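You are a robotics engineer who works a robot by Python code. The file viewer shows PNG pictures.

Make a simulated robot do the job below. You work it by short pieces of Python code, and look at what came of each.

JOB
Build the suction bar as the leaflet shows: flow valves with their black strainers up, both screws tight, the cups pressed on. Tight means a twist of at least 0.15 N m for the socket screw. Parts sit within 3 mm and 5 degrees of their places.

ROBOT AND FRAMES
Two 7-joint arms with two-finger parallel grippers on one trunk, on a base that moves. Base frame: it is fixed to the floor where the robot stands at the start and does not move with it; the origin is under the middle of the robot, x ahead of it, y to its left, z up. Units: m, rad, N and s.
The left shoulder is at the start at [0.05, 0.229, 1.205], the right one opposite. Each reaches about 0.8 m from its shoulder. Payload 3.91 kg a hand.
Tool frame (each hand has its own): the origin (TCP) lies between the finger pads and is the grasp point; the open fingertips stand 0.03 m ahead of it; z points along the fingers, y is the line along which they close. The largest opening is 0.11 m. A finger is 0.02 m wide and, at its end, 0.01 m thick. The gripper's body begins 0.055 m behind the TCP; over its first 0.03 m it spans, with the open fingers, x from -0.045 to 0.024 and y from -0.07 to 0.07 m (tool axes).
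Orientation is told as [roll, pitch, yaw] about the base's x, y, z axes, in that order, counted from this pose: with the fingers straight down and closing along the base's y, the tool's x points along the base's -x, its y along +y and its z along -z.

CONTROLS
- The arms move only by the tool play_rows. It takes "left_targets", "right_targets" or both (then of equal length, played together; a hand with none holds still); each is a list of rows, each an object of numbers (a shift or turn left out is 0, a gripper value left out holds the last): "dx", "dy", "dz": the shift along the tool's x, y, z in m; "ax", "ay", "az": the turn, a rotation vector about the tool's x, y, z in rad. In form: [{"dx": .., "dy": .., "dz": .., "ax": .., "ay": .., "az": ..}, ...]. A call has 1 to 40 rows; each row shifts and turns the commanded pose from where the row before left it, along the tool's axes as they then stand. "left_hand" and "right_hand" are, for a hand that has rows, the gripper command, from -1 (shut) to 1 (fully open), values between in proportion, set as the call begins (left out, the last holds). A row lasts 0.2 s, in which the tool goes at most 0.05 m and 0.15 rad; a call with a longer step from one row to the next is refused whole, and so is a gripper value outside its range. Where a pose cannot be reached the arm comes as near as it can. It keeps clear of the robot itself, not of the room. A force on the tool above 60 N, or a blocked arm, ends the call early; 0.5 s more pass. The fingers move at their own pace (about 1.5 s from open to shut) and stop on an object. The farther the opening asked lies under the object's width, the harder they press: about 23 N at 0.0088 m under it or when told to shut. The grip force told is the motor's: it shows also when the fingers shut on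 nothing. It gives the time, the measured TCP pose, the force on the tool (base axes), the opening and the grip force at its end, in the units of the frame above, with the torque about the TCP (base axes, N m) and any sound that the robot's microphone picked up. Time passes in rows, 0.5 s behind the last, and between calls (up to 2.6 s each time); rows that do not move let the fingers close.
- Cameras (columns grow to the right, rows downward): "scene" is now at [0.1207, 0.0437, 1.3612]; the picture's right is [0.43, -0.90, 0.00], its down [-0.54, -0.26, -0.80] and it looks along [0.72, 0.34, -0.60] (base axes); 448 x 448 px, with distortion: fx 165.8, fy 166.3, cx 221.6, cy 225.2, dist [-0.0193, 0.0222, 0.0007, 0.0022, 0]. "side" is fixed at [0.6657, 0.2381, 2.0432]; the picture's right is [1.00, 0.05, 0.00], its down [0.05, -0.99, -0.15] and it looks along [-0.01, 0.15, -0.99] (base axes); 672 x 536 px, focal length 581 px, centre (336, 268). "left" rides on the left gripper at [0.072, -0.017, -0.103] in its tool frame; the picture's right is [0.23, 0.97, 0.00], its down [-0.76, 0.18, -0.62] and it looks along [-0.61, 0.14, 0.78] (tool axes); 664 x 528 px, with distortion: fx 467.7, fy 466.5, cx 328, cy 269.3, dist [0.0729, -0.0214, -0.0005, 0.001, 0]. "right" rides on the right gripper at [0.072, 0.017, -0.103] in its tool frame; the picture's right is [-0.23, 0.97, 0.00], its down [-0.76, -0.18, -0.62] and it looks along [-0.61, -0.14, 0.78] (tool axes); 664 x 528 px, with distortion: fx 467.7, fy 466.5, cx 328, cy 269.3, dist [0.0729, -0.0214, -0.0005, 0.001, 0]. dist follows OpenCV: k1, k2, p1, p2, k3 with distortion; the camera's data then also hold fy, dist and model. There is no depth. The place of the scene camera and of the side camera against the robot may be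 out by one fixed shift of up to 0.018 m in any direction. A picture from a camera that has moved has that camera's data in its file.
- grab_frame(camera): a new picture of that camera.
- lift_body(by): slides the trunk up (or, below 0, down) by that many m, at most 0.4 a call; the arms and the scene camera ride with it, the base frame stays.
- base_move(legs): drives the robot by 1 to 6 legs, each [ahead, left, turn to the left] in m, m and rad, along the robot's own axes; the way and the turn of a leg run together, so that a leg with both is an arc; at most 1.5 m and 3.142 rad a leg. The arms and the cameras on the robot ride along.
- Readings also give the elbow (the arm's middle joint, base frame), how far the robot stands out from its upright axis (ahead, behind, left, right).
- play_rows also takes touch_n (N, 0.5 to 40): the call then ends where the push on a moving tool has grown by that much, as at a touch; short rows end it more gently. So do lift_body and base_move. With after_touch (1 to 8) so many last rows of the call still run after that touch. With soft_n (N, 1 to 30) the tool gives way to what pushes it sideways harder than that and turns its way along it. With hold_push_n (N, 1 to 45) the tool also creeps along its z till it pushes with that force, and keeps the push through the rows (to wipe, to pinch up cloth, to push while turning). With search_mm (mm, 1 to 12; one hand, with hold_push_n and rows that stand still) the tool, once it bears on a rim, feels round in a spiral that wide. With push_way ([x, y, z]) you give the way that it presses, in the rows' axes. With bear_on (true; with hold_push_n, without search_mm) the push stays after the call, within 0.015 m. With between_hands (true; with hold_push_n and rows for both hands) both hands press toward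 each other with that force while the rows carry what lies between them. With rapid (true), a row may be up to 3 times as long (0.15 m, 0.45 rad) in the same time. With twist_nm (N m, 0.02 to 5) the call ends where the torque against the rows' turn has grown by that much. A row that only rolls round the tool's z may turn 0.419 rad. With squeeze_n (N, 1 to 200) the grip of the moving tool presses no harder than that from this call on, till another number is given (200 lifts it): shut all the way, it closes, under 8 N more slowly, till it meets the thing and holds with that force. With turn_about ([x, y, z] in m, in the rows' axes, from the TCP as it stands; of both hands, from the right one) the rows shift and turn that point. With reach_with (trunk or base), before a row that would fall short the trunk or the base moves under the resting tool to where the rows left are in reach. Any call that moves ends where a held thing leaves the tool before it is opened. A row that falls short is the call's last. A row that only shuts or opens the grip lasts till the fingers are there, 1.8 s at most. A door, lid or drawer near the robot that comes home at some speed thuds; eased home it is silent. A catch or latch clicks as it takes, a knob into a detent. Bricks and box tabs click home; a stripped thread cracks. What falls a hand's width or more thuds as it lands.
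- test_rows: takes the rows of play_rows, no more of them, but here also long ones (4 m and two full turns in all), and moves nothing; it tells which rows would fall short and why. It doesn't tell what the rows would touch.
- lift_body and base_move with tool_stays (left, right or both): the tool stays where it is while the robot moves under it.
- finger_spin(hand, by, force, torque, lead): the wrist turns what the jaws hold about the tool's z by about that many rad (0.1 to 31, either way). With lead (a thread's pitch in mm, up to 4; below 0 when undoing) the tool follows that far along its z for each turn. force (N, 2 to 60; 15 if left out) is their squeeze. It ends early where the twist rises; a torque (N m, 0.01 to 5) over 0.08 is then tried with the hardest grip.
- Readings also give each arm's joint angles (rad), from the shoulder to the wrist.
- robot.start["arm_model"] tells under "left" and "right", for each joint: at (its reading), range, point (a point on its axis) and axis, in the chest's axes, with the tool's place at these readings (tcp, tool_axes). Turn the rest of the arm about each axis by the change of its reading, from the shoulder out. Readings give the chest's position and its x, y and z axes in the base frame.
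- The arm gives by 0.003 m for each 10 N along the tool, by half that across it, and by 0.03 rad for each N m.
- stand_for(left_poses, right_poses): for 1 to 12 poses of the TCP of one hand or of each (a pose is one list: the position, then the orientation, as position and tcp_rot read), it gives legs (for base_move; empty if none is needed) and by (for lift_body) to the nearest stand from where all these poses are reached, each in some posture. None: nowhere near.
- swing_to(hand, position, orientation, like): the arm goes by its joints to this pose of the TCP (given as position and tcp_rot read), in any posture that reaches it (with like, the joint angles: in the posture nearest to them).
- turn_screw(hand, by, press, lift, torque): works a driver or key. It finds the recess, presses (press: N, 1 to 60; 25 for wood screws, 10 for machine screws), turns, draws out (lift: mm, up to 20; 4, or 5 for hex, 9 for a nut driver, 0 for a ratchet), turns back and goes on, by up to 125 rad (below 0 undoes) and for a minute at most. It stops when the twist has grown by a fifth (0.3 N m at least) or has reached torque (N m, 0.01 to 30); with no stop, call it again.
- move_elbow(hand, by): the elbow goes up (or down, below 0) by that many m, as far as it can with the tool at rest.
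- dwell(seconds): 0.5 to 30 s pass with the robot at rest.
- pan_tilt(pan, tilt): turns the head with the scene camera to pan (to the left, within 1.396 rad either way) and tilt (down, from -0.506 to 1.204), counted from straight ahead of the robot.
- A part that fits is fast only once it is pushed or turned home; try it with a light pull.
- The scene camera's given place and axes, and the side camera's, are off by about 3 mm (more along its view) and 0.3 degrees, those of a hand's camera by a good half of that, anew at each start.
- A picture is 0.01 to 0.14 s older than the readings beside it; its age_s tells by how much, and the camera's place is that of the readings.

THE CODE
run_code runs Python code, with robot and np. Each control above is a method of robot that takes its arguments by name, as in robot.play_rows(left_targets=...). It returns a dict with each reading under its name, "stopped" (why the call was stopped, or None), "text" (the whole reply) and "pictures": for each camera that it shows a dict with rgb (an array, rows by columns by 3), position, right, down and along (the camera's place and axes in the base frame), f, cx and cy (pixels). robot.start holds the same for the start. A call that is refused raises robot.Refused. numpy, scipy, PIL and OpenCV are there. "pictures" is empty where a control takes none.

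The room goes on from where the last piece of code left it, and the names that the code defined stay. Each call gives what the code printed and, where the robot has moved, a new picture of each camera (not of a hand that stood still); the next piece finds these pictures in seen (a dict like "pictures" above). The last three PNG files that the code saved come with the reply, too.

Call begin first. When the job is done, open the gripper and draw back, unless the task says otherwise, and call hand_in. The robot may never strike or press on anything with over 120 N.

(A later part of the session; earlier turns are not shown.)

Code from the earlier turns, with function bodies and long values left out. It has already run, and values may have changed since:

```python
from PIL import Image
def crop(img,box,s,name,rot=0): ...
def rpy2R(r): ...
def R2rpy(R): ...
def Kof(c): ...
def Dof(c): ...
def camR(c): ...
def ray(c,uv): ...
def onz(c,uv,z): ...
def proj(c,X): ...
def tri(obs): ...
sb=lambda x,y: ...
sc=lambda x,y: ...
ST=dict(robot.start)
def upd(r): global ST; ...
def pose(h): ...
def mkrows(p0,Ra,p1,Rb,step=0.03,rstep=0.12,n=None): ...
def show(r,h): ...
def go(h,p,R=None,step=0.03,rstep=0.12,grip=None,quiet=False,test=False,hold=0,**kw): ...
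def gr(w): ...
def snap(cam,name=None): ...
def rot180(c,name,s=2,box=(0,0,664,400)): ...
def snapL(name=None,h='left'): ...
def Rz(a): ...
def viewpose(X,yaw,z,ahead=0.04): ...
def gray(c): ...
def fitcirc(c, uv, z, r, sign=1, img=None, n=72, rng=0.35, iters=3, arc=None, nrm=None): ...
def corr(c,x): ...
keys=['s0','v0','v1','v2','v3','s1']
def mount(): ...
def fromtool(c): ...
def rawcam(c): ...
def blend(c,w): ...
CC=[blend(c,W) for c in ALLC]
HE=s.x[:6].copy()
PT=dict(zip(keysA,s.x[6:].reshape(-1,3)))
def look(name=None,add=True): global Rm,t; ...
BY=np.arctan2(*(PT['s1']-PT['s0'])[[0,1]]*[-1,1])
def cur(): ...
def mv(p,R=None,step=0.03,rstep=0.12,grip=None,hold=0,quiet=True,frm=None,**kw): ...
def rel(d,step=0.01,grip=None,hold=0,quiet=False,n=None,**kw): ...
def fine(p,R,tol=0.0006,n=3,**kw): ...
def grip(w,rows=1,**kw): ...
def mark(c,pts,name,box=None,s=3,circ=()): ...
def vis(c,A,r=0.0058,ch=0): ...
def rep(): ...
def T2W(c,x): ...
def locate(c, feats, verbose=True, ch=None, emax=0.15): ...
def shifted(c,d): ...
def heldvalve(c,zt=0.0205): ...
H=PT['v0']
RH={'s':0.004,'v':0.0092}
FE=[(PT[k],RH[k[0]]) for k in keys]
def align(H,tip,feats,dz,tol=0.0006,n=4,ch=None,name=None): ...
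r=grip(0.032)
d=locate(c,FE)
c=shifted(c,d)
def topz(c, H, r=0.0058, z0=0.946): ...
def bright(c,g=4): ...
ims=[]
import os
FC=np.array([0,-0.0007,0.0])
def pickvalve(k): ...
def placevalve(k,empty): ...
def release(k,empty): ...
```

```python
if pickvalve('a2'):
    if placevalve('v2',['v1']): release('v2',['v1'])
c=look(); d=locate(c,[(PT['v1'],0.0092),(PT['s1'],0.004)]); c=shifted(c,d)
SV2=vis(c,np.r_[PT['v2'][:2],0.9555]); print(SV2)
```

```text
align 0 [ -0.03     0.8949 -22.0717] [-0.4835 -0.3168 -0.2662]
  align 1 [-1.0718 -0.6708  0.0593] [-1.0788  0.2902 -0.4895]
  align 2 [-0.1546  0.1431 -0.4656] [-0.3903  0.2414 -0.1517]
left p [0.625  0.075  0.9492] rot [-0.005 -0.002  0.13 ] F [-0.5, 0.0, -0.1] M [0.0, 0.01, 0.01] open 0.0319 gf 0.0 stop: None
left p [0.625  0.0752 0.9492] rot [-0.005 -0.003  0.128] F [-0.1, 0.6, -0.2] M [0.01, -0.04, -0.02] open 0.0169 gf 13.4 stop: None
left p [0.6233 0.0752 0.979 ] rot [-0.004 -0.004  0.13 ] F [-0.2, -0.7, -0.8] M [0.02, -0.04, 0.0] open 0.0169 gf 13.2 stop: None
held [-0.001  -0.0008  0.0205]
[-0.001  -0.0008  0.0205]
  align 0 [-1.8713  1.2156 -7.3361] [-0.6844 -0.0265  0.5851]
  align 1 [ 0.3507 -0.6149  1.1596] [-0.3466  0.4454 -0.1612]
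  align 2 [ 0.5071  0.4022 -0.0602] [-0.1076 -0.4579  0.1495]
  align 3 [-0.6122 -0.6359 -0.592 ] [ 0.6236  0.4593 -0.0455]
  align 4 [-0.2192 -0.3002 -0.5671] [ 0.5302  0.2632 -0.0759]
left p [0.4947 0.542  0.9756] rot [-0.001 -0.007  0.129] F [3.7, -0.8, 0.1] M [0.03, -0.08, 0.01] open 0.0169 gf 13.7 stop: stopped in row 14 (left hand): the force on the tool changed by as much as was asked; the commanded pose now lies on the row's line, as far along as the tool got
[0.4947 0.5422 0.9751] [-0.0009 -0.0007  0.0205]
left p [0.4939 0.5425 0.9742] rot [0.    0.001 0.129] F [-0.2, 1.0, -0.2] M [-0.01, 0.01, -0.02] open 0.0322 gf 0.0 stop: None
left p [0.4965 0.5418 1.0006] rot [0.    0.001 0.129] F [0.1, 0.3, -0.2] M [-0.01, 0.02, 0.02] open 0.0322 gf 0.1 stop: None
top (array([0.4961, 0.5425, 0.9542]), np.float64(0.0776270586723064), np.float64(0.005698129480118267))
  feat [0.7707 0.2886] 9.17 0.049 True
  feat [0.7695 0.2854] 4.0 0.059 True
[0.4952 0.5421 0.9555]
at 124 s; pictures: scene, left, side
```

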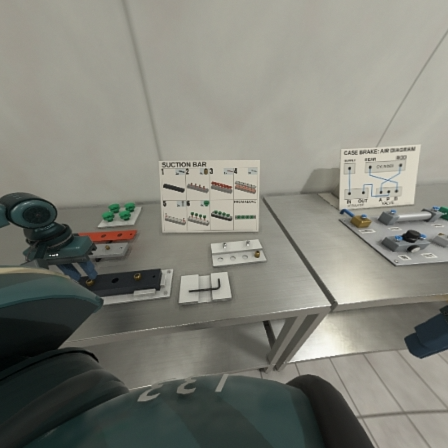

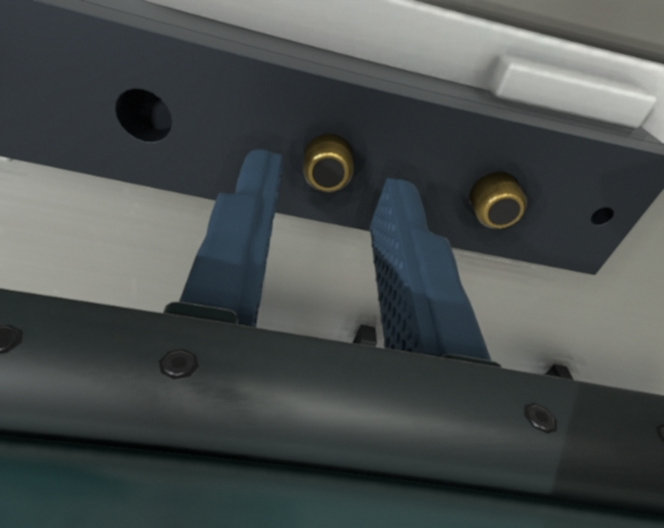

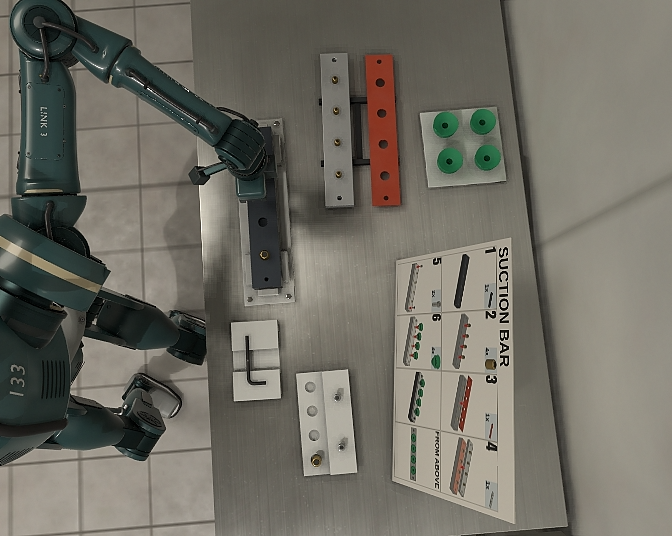

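```python
SV0=np.array([0.5123,0.4118,0.9552])
if pickvalve('a3'):
    H=PT['v1']
    mv([0.56,0.30,1.025],[0,0,BY])
    mv([H[0],H[1],1.02],[0,0,BY])
    mv([H[0],H[1],1.0],[0,0,BY],step=0.01)
    c=look(); hv=heldvalve(c); print(hv)
    c,e=align(H,[hv[0],hv[1],0.046],[(SV0,0.0058),(SV2,0.0058)],0.004,ch=0)
    r=rel([0,0,-(c['p'][2]-0.9735)],step=0.0015,touch_n=4)
    c=look(); print(c['p'],heldvalve(c))
    if c['p'][2]<0.9785: release('v1',[])
```

```text
align 0 [  0.9908  -0.8578 -21.248 ] [-1.2875  0.42   -0.5083]
  align 1 [ 0.164  -1.1288  1.6185] [-1.0959  0.858  -0.4116]
  align 2 [-0.5028 -0.0909  0.5039] [-1.2558  1.2328 -0.4084]
left p [0.6303 0.0321 0.9518] rot [-0.005 -0.002  0.121] F [0.3, -0.1, 0.3] M [0.03, 0.01, 0.0] open 0.0322 gf 0.1 stop: None
left p [0.6302 0.0321 0.9518] rot [-0.005 -0.002  0.121] F [-0.6, -0.3, 0.2] M [0.0, -0.01, -0.01] open 0.0171 gf 12.6 stop: None
left p [0.6276 0.033  0.9823] rot [-0.006 -0.002  0.119] F [-0.1, -0.1, -0.6] M [0.01, 0.01, -0.02] open 0.0171 gf 13.2 stop: None
held [ 0.0001 -0.0009  0.0205]
[ 0.0002 -0.0009  0.0205]
  align 0 [ 0.9177 -0.7941 -9.0377] [-0.8298 -0.7093  0.381 ]
  align 1 [0.1052 0.0081 0.0826] [-0.4638 -0.6644  0.4502]
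left p [0.5032 0.478  0.9768] rot [0.001 0.002 0.122] F [-0.2, -0.8, -0.1] M [-0.02, -0.01, -0.01] open 0.0171 gf 14.2 stop: stopped in row 12 (left hand): the force on the tool changed by as much as was asked; the commanded pose now lies on the row's line, as far along as the tool got
[0.5036 0.478  0.9778] [ 0.0001 -0.0009  0.0205]
left p [0.5032 0.478  0.9768] rot [0.001 0.002 0.122] F [0.0, 0.4, -0.4] M [0.04, -0.01, -0.04] open 0.0323 gf 0.1 stop: None
left p [0.5046 0.4781 1.001 ] rot [0.001 0.    0.122] F [-0.1, 0.0, -0.1] M [-0.04, 0.02, 0.02] open 0.0323 gf 0.1 stop: None
top (array([0.5039, 0.4778, 0.9577]), np.float64(0.10934536770820964), np.float64(0.005708358942795788))
at 145 s; pictures: scene, left, side
```

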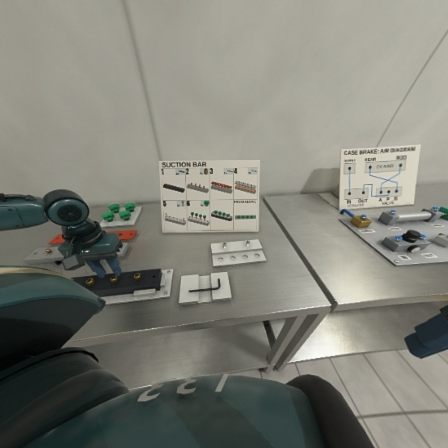

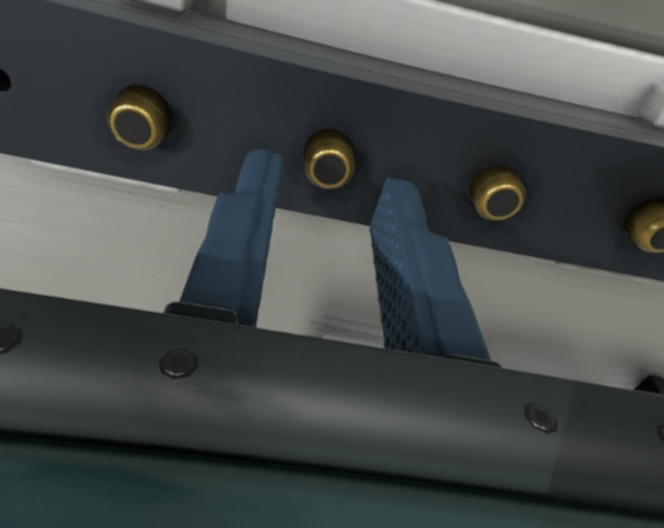

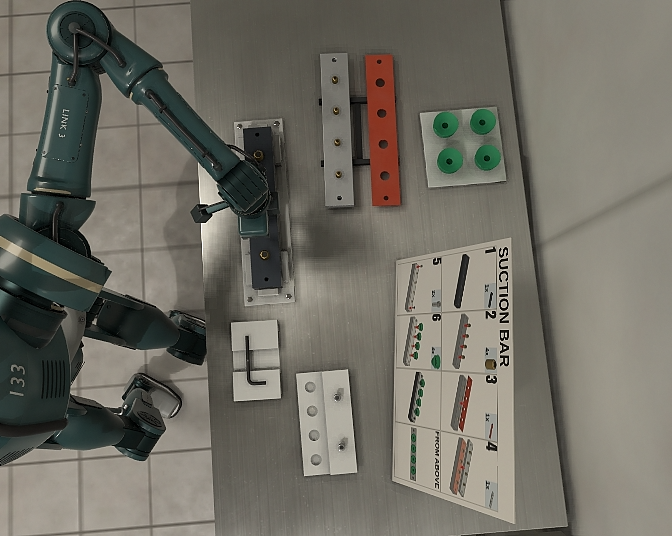

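```python
def drive(x1,y1,h1=None):
    x,y,h=ST['robot x, y, heading']; d=np.array([x1-x,y1-y]); legs=[]
    if np.linalg.norm(d)>0.003: legs.append([float(d[0]*np.cos(h)+d[1]*np.sin(h)),float(-d[0]*np.sin(h)+d[1]*np.cos(h)),0])
    if h1 is not None and abs(h1-h)>0.01: legs.append([0,0,float(h1-h)])
    r=upd(robot.base_move(legs=legs)); print('base',r['robot x, y, heading'],r['stopped']); return r
rel([0,0,0.04],quiet=True)
mv([0.56,0.36,1.09],[0,0,-0.3],grip=1)
drive(0.06,0.45)
GV=[]
GC=np.array([0.69,0.68])
for X,yaw,z,ah in [(GC,BY-0.23,1.12,0.09),(GC+[0,-0.03],BY-np.pi/2,1.10,0.07),(GC+[0,0.03],BY+1.1,1.10,0.07)]:
    p,o=viewpose(X,yaw,z,ah)
    t_=go('left',p,o,test=True)
    if 'every row' in t_['text']:
        mv(p,o,hold=2); GV.append(look('v%d.png'%len(GV))); print(ST['left_joint angles'],GV[-1]['p'])
```

```text
base [0.0614, 0.4431, -0.44] None
every row is in reach
[1.148, 1.405, -0.752, 1.78, 1.593, -1.977, 0.686] [0.6004 0.6938 1.1193]
every row is in reach
[1.204, 1.23, -0.791, 1.408, 1.363, -1.969, -0.913] [0.6824 0.7158 1.0991]
every row is in reach
[1.325, 1.162, -0.96, 1.525, 1.45, -1.95, 1.981] [0.665  0.6443 1.0996]
at 161 s; pictures: scene, right, left, side, v0.png, v1.png, v2.png
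```

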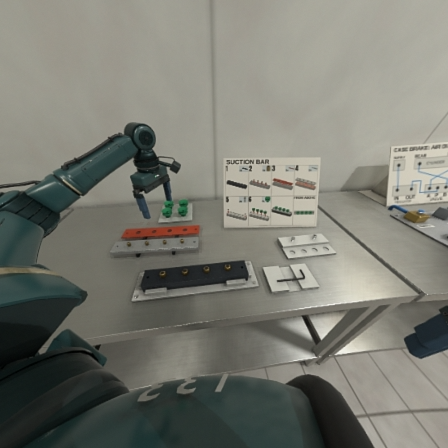

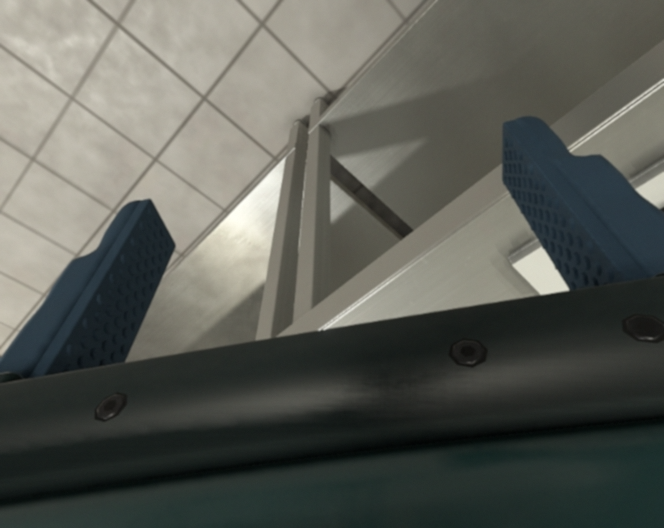

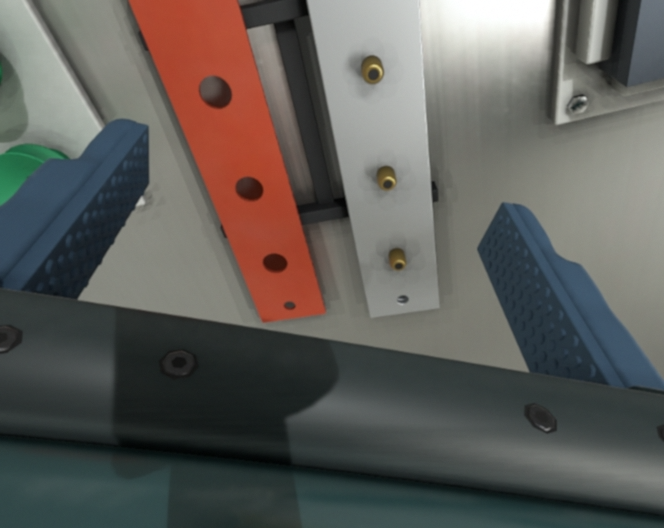

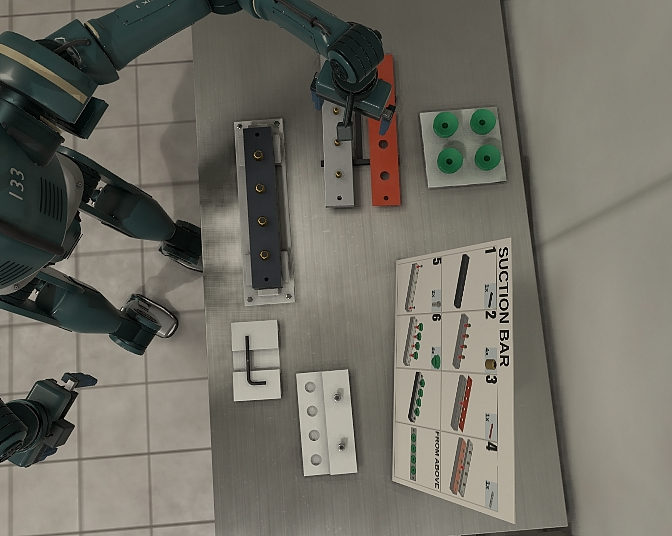

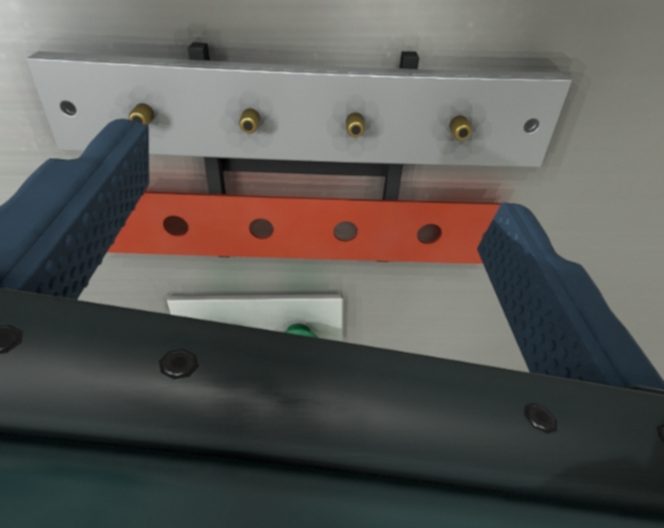

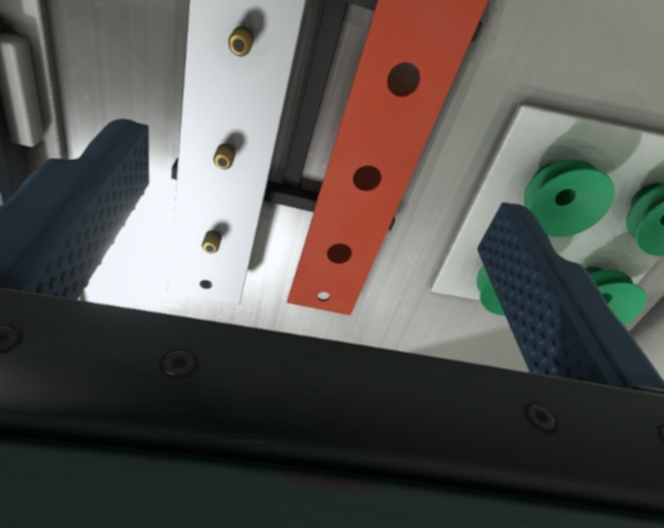

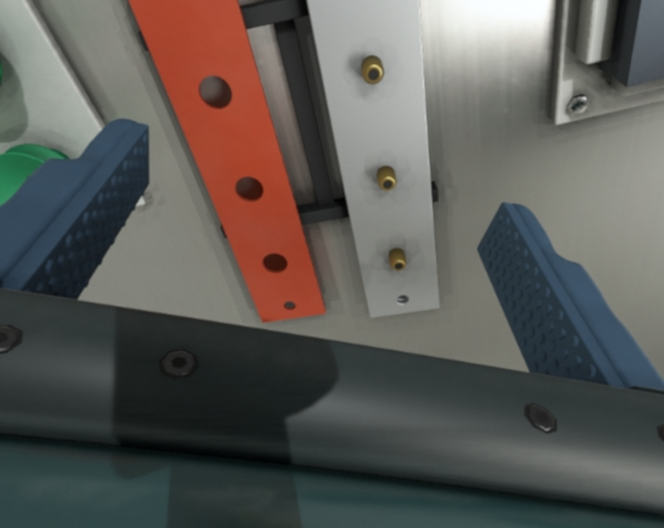

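```python
def redimg(c): a=c['rgb'].astype(float); return a[...,0]-0.5*(a[...,1]+a[...,2])
og={0:{'g0':(175,225),'g1':(261,228),'g2':(345,231),'g3':(429,233)},1:{'g0':(339,253),'g1':(367,178),'g2':(403,79)},2:{'g1':(214,92),'g2':(249,188),'g3':(275,262)}}
O=[]
for i,d in og.items():
    for k,uv in d.items():
        C,r_,q,e=fitcirc(GV[i],uv,0.92,0.009,img=redimg(GV[i]),n=36); O.append((i,k,q)); print(i,k,C,round(r_,5),round(e,3))
for k in ['g0','g1','g2','g3']:
    PT[k],e=tri([(GV[i],q) for i,kk,q in O if kk==k]); print(k,PT[k],e)
print('plate hole 0',tri([(GV[0],(68,107)),(GV[1],(206,284))]))
print('plate hole 1',tri([(GV[0],(531.5,125)),(GV[2],(402.5,299.5))]))
print('nip1',tri([(GV[0],(248.5,126)),(GV[1],(222,160)),(GV[2],(373.5,73))]))
print('nip2',tri([(GV[0],(355.5,130)),(GV[1],(238.5,44)),(GV[2],(388,184))]))
print('plate corner',tri([(GV[0],(541,166)),(GV[2],(370,317))]),tri([(GV[0],(571,80)),(GV[2],(439,309))]))
for uv in [(288,302),(351,314),(323,296)]: print('gask',onz(GV[1],uv,PT['g1'][2]))
for uv in [(262,322),(326,315),(290,305)]: print('gask',onz(GV[2],uv,PT['g1'][2]))
crop(GV[0]['rgb'],(150,20,450,280),4,'a.png'); crop(GV[1]['rgb'],(150,0,450,330),3,'b.png')
```

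```text
0 g0 [0.7367 0.5921 0.92  ] 0.00909 0.088
0 g1 [0.7315 0.6571 0.92  ] 0.00906 0.066
0 g2 [0.7264 0.7222 0.92  ] 0.00912 0.1
0 g3 [0.7214 0.7874 0.92  ] 0.0091 0.1
1 g0 [0.7391 0.5911 0.92  ] 0.00926 0.062
1 g1 [0.7338 0.6563 0.92  ] 0.00931 0.038
1 g2 [0.7284 0.7215 0.92  ] 0.00934 0.055
2 g1 [0.7325 0.6539 0.92  ] 0.00925 0.118
2 g2 [0.7271 0.7189 0.92  ] 0.00915 0.099
2 g3 [0.7217 0.784  0.92  ] 0.00911 0.088
g0 [0.739  0.5908 0.9182] [0.001 0.001]
g1 [0.734  0.6556 0.9166] [0.0012 0.001  0.0008]
g2 [0.7286 0.7214 0.9166] [0.0012 0.0009 0.0009]
g3 [0.7233 0.7882 0.9157] [0.0009 0.0009]
plate hole 0 (array([0.6505, 0.5371, 0.9296]), array([0.0013, 0.0013]))
plate hole 1 (array([0.6262, 0.8269, 0.9291]), array([0.0008, 0.0008]))
nip1 (array([0.6413, 0.6483, 0.9425]), array([0.0014, 0.0004, 0.0012]))
nip2 (array([0.6358, 0.714 , 0.9439]), array([0.001 , 0.0006, 0.001 ]))
plate corner (array([0.6531, 0.8448, 0.9279]), array([0.0011, 0.0011])) (array([0.5974, 0.8384, 0.9311]), array([0.0004, 0.0004]))
gask [0.7187 0.5268 0.9166]
gask [0.7734 0.5316 0.9166]
gask [0.7438 0.543  0.9166]
gask [0.7453 0.8496 0.9166]
gask [0.6895 0.848  0.9166]
gask [0.7181 0.8327 0.9166]
at 161 s; pictures: a.png, b.png
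```

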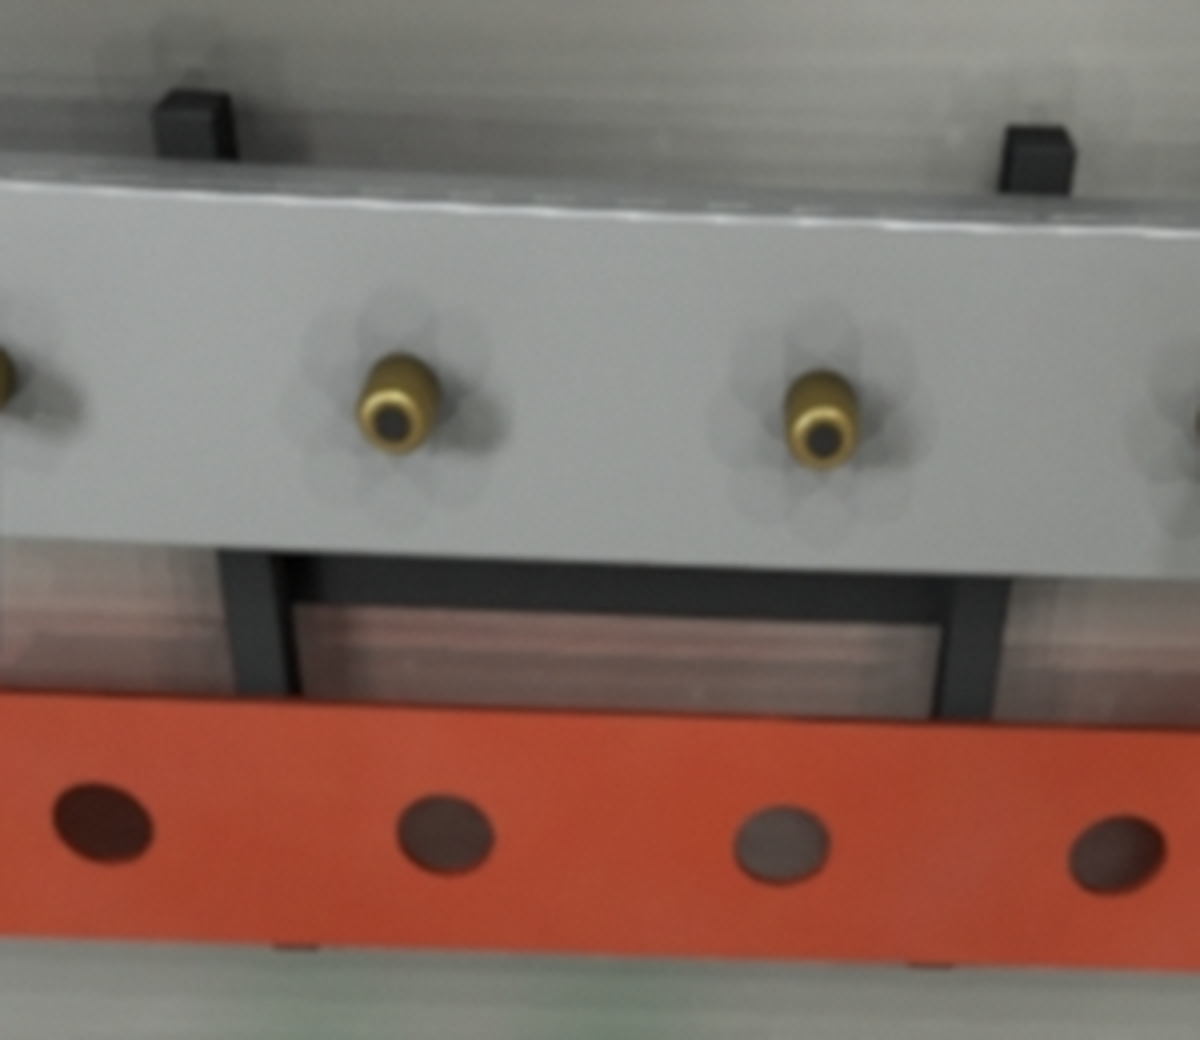

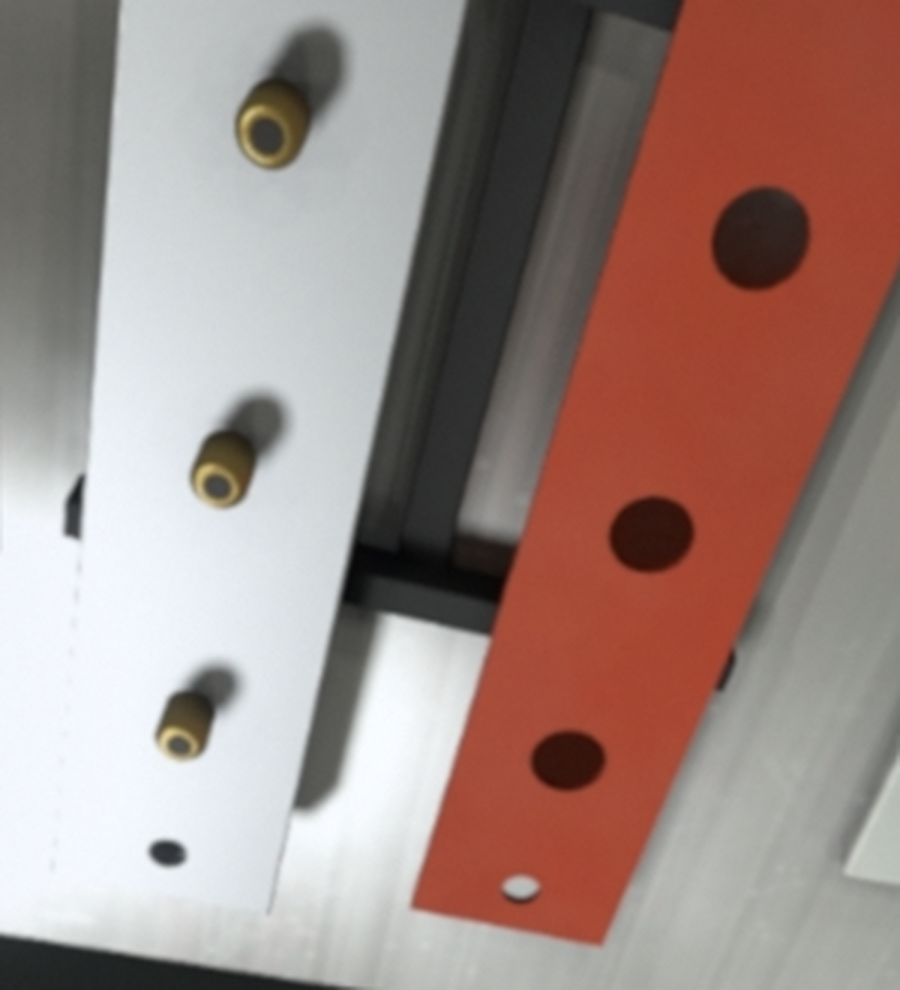

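```python
BV=[]
BC=(PT['v1']+PT['v2'])/2
for X,yaw,z,ah in [(BC,BY-0.15,1.09,0.02),(BC+[0,0.0,0],BY-np.pi/2,1.07,0.0),(BC+[0,-0.06,0],BY-np.pi/2,1.03,0.0)]:
    p,o=viewpose(X,yaw,z,ah)
    t_=go('left',p,o,test=True)
    if 'every row' in t_['text']:
        mv(p,o,hold=2); BV.append(look('v%d.png'%len(BV))); print(ST['left_joint angles'],BV[-1]['p'])
O=[]
for i,c in enumerate(BV):
    for k in keys:
        X=PT[k]+([0,0,0.013] if k[0]=='v' else 0); q=proj(c,X)
        if not(20<q[0]<644 and 15<q[1]<300): continue
        C,r_,q,e=fitcirc(c,q,X[2],0.0058 if k[0]=='v' else 0.004,img=c['rgb'][...,0].astype(float),n=36); print(i,k,(C-X)*1000,round(r_,5),round(e,3))
        if e<0.16: O.append((i,k,q))
for k in keys:
    ob=[(BV[i],q) for i,kk,q in O if kk==k]
    if len(ob)>1: print(k,tri(ob),PT[k])
```

```text
every row is in reach
[1.395, 1.077, -1.094, 2.217, 1.7, -1.873, 1.557] [0.481  0.5122 1.0893]
every row is in reach
[1.377, 1.07, -1.154, 2.152, 1.637, -1.833, 0.072] [0.5009 0.5092 1.0723]
every row is in reach
[1.318, 0.874, -1.232, 2.075, 1.494, -1.775, 0.168] [0.4985 0.4492 1.0296]
0 s0 [-0.3018  0.5284  0.    ] 0.00388 0.049
0 v0 [-0.2066  0.3208  0.    ] 0.00562 0.057
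0 v1 [-0.1238  0.2121  0.    ] 0.00566 0.068
0 v2 [-0.6928 -1.1342  0.    ] 0.00566 0.072
0 v3 [ 0.0415 -0.6267  0.    ] 0.00569 0.064
0 s1 [-0.0943 -0.8202  0.    ] 0.00389 0.08
1 v0 [0.4001 0.4712 0.    ] 0.0054 0.021
1 v1 [0.3751 0.9354 0.    ] 0.00558 0.028
1 v2 [-0.3499 -0.2289  0.    ] 0.00578 0.037
2 s0 [-0.0775 -0.4248  0.    ] 0.00391 0.031
2 v0 [0.0954 0.0673 0.    ] 0.00564 0.028
2 v1 [-0.0617  0.2585  0.    ] 0.00581 0.028
s0 (array([0.5173, 0.3675, 0.9434]), array([0.0003, 0.0003])) [0.518  0.3663 0.9418]
v0 (array([0.5126, 0.4119, 0.9543]), array([0.0002, 0.0002, 0.0002])) [0.5122 0.4121 0.9421]
v1 (array([0.5045, 0.4775, 0.9537]), array([0.0001, 0.0002, 0.0003])) [0.504  0.4775 0.9425]
v2 (array([0.4959, 0.5423, 0.9535]), array([0.0001, 0.0001])) [0.4959 0.5429 0.9425]
at 167 s; pictures: scene, left, side, v0.png, v1.png, v2.png
```

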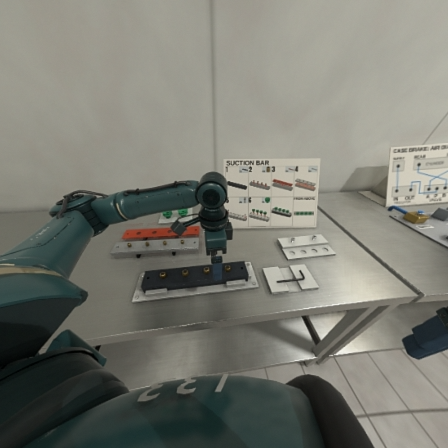

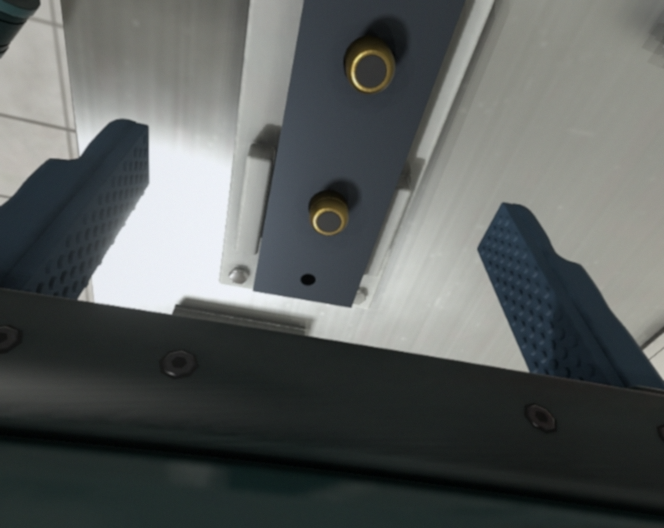

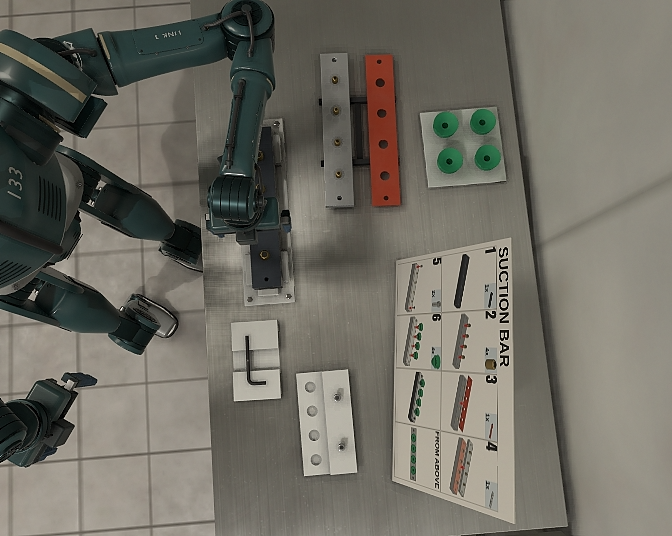

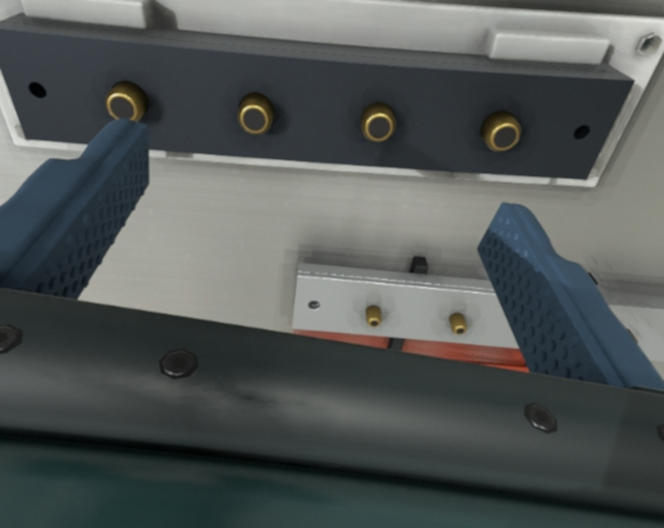

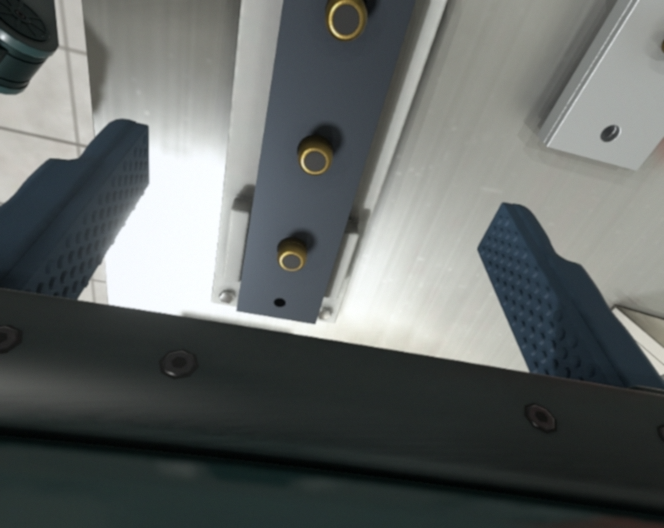

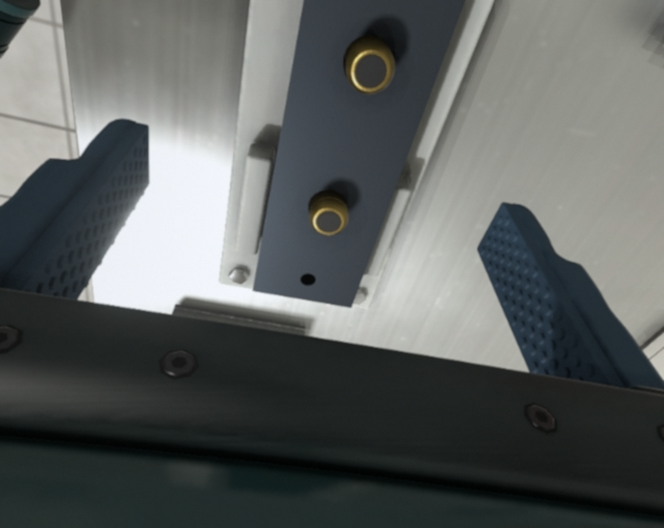

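```python
GY=0.0794; GM=(PT['g1']+PT['g2'])/2; GM[2]=0.9166
rel([0,0,0.01],quiet=True)
go('left',[GM[0],GM[1],0.94],[0,0,GY-np.pi/2],test=True)
mv([GM[0],GM[1],1.02],[0,0,GY-np.pi/2],grip=gr(0.076))
mv([GM[0],GM[1],0.975],[0,0,GY-np.pi/2],step=0.01)
rel([0,0,-0.002],quiet=True)
def gholes(c,z,ks=('g1','g2'),pts=None):
    out=[]
    for k in ks:
        X=(PT if pts is None else pts)[k]
        C,r_,q,e=fitcirc(c,proj(c,X),z,0.0093,img=redimg(c),n=48); out.append(C); print(k,C,round(r_,5),round(e,3))
    m=(out[0]+out[1])/2; d=out[1]-out[0]; print('mid',m,'yaw',np.arctan2(-d[0],d[1]),'dist',np.linalg.norm(d)); return m,np.arctan2(-d[0],d[1])
c=look(); m,y_=gholes(c,0.9166); print(T2W(c,FC+[0,0,0.03]),R2rpy(c['R'])+[0,0,np.pi/2],ST['left_joint angles'])
```

```text
every row is in reach
g1 [0.7335 0.6556 0.9166] 0.00961 0.033
g2 [0.7281 0.7214 0.9166] 0.00961 0.045
mid [0.7308 0.6885 0.9166] yaw 0.08197258892462855 dist 0.06598950442914063
[0.7296 0.6874 0.946 ] [-0.0012  0.0018  0.0762] [1.227, 1.107, -1.176, 1.171, 1.398, -1.592, -1.016]
at 173 s; pictures: scene, left, side
```

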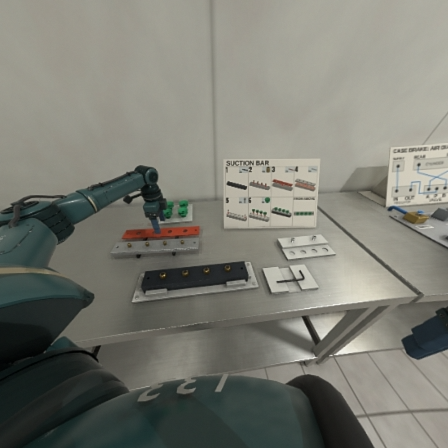

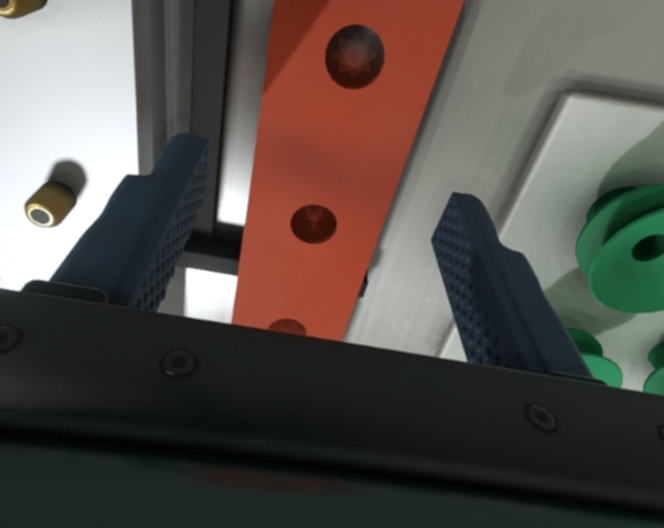

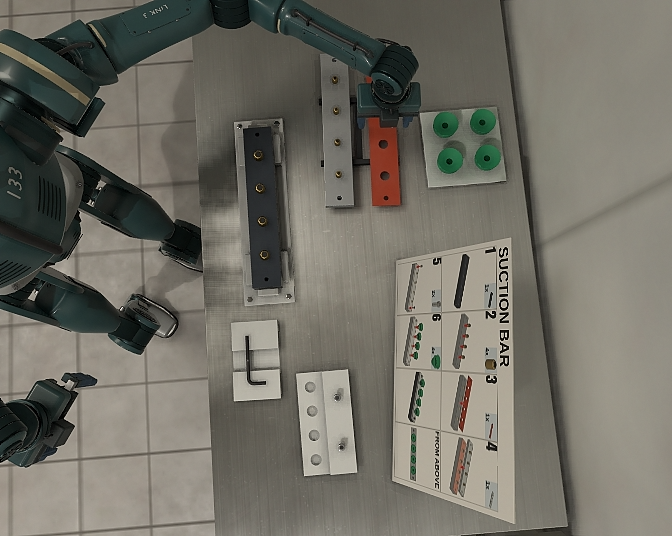

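```python
e=m-T2W(c,FC+[0,0,0.03])
mv(c['p']+[e[0],e[1],-0.02],[0,0,0.081-np.pi/2],step=0.005,frm=(c['p'],c['R']))
c=look(); m,y_=gholes(c,0.9166); e=m-T2W(c,FC+[0,0,0.03]); print(e*1000)
r=rel([0.7*e[0],0.7*e[1],e[2]-0.006],step=0.003,touch_n=4)
c=look(); m,y_=gholes(c,0.9166); e=m-T2W(c,FC+[0,0,0.03]); print(e*1000)
if not r['stopped']:
    grip(None,squeeze_n=16); r=upd(robot.dwell(seconds=0.6)); show(r,'left')
    c=look(); gholes(c,0.9166)
```

```text
g1 [0.7333 0.6547 0.9166] 0.00964 0.032
g2 [0.728  0.7204 0.9166] 0.00962 0.033
mid [0.7307 0.6876 0.9166] yaw 0.0810463314224617 dist 0.06596765775540002
[-1.272   0.2517 -7.9213]
left p [0.7306 0.6876 0.9407] rot [-0.001  0.002 -1.495] F [-0.4, 0.1, -0.6] M [-0.02, 0.0, 0.03] open 0.0759 gf 0.1 stop: None
g1 [0.7332 0.6555 0.9166] 0.00969 0.037
g2 [0.7278 0.7214 0.9166] 0.00967 0.034
mid [0.7305 0.6885 0.9166] yaw 0.08208141893050938 dist 0.06610401302808105
[0.4805 1.2926 5.5143]
left p [0.7307 0.6877 0.9407] rot [-0.002  0.    -1.489] F [-0.2, -0.4, 0.2] M [-0.01, -0.04, -0.01] open 0.0552 gf 15.1 stop: None
left p [0.7307 0.6877 0.9407] rot [-0.002  0.    -1.489] F [0.6, -0.6, 0.5] M [-0.01, 0.02, -0.03] open 0.0552 gf 14.6 stop: None
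g1 [0.7328 0.6547 0.9166] 0.00972 0.033
g2 [0.7274 0.7209 0.9166] 0.00971 0.028
mid [0.7301 0.6878 0.9166] yaw 0.08155744440619696 dist 0.06642231557305167
at 177 s; pictures: scene, left, side
```

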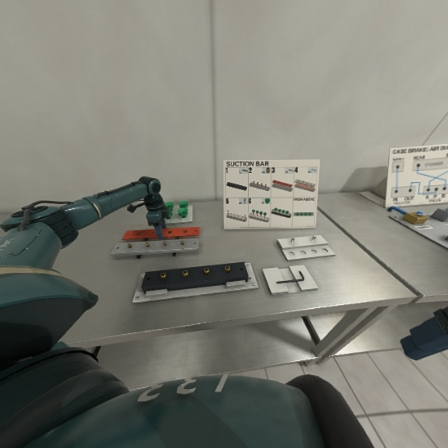

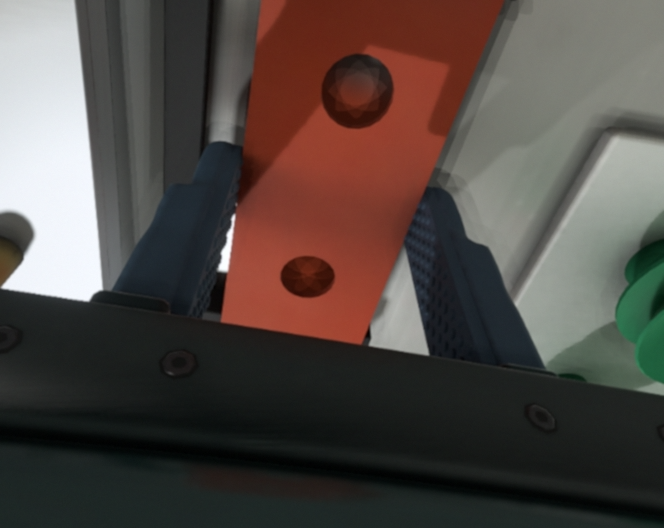

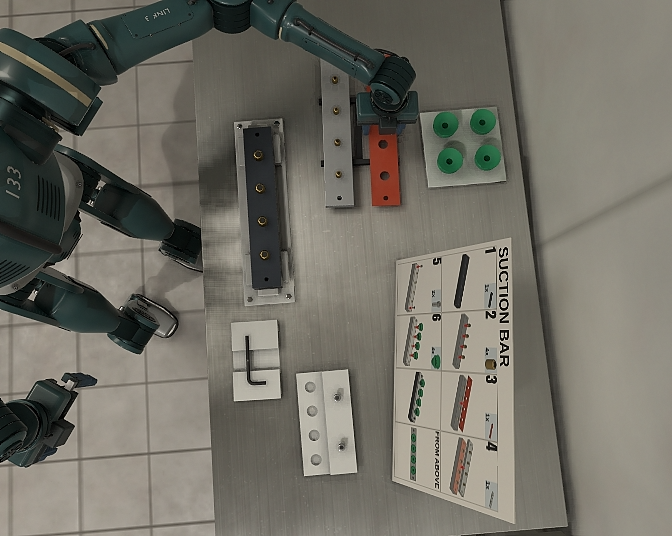

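```python
def intool(c,X): return c['R'].T@(np.array(X)-c['p'])
def heldg(c,zt=0.0242):
    out=[]
    for x in (-0.033,0.033):
        X=T2W(c,[x,-0.0007,zt]); C,r_,q,e=fitcirc(c,proj(c,X),X[2],0.0096,img=redimg(c),n=48); out.append(intool(c,C)); print('  ',out[-1]*1000,round(r_*1000,2),round(e,3),q)
    return out
g0=heldg(c)
rel([0,0,0.02],step=0.003)
rel([0,0,0.055],step=0.008)
c=look(); g1=heldg(c)
```

```text
[-31.7704  -0.7731  24.2012] 9.67 0.033 [307.2186 277.0624]
   [34.3118 -0.6856 24.2011] 9.66 0.028 [356.7909  92.8595]
left p [0.731  0.6873 0.9621] rot [-0.002  0.    -1.489] F [-0.3, 0.4, -0.8] M [-0.01, -0.02, -0.01] open 0.0552 gf 14.9 stop: None
left p [0.7305 0.6888 1.0167] rot [-0.002  0.    -1.489] F [0.0, 0.0, -0.7] M [-0.03, -0.02, 0.03] open 0.0552 gf 15.3 stop: None
   [-31.1779  -0.9472  24.2017] 9.51 0.129 [307.1009 275.7294]
   [34.5967 -0.8667 24.2014] 9.52 0.065 [356.464   91.6197]
at 181 s; pictures: scene, left, side
```

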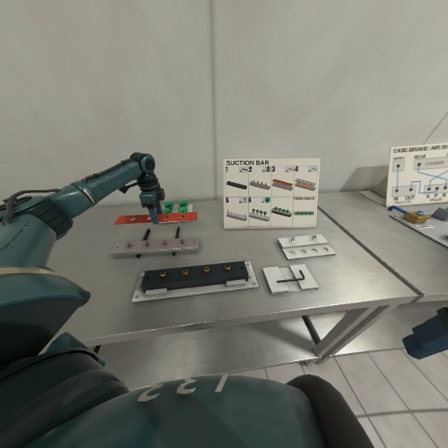

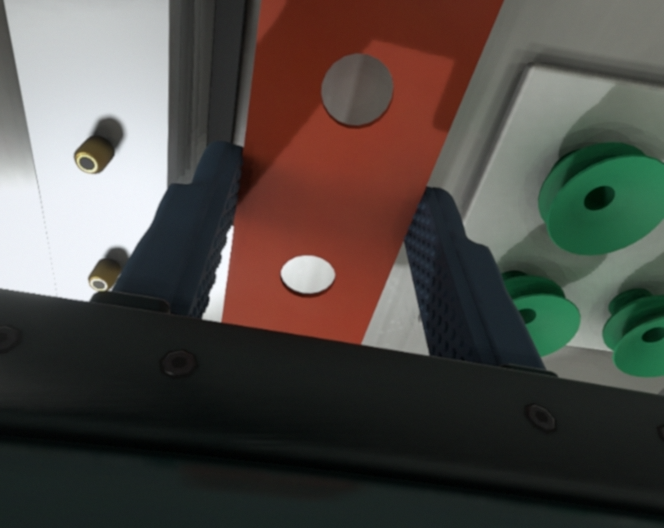

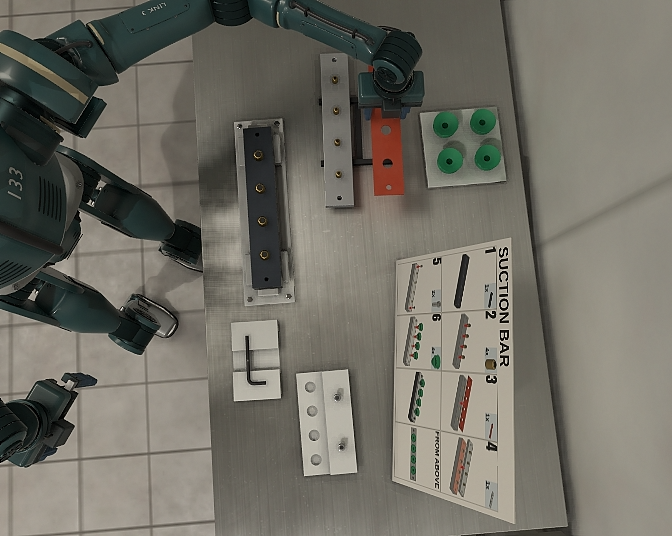

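```python
GT=np.array([0.0013,-0.0007,0.0242])
RB=rpy2R([0,0,BY-np.pi/2])
tgt=np.r_[BC[:2],0.99]-RB@GT
mv(tgt,RB,step=0.015)
t_=go('right',[0.35,0.34,1.0],[0,-0.7,0.75],test=True)
if 'every row' in t_['text']:
    go('right',[0.30,0.22,1.06],[0,-0.4,0.3]); go('right',[0.35,0.34,1.0],[0,-0.7,0.75])
c=look(); print(T2W(c,GT)-BC,R2rpy(c['R'])+[0,0,np.pi/2]); heldg(c)
rot180(snap('right'),'a.png')
```

```text
every row is in reach
right p [0.3035 0.2173 1.0606] rot [ 0.002 -0.392  0.306] F [0.1, -0.6, 0.0] M [0.0, -0.01, 0.0] open 0.11 gf 0.0 stop: None
right p [0.3473 0.3421 0.9992] rot [-0.008 -0.704  0.753] F [-0.2, -0.3, 0.5] M [-0.01, 0.02, 0.04] open 0.11 gf 0.0 stop: None
[-0.0002  0.0004  0.0468] [0.0003 0.005  0.1198]
   [-31.7905  -0.6906  24.2061] 9.52 0.066 [307.4849 277.109 ]
   [34.5814 -0.8582 24.2079] 9.38 0.093 [356.5081  91.634 ]
at 189 s; pictures: scene, right, left, side, a.png
```

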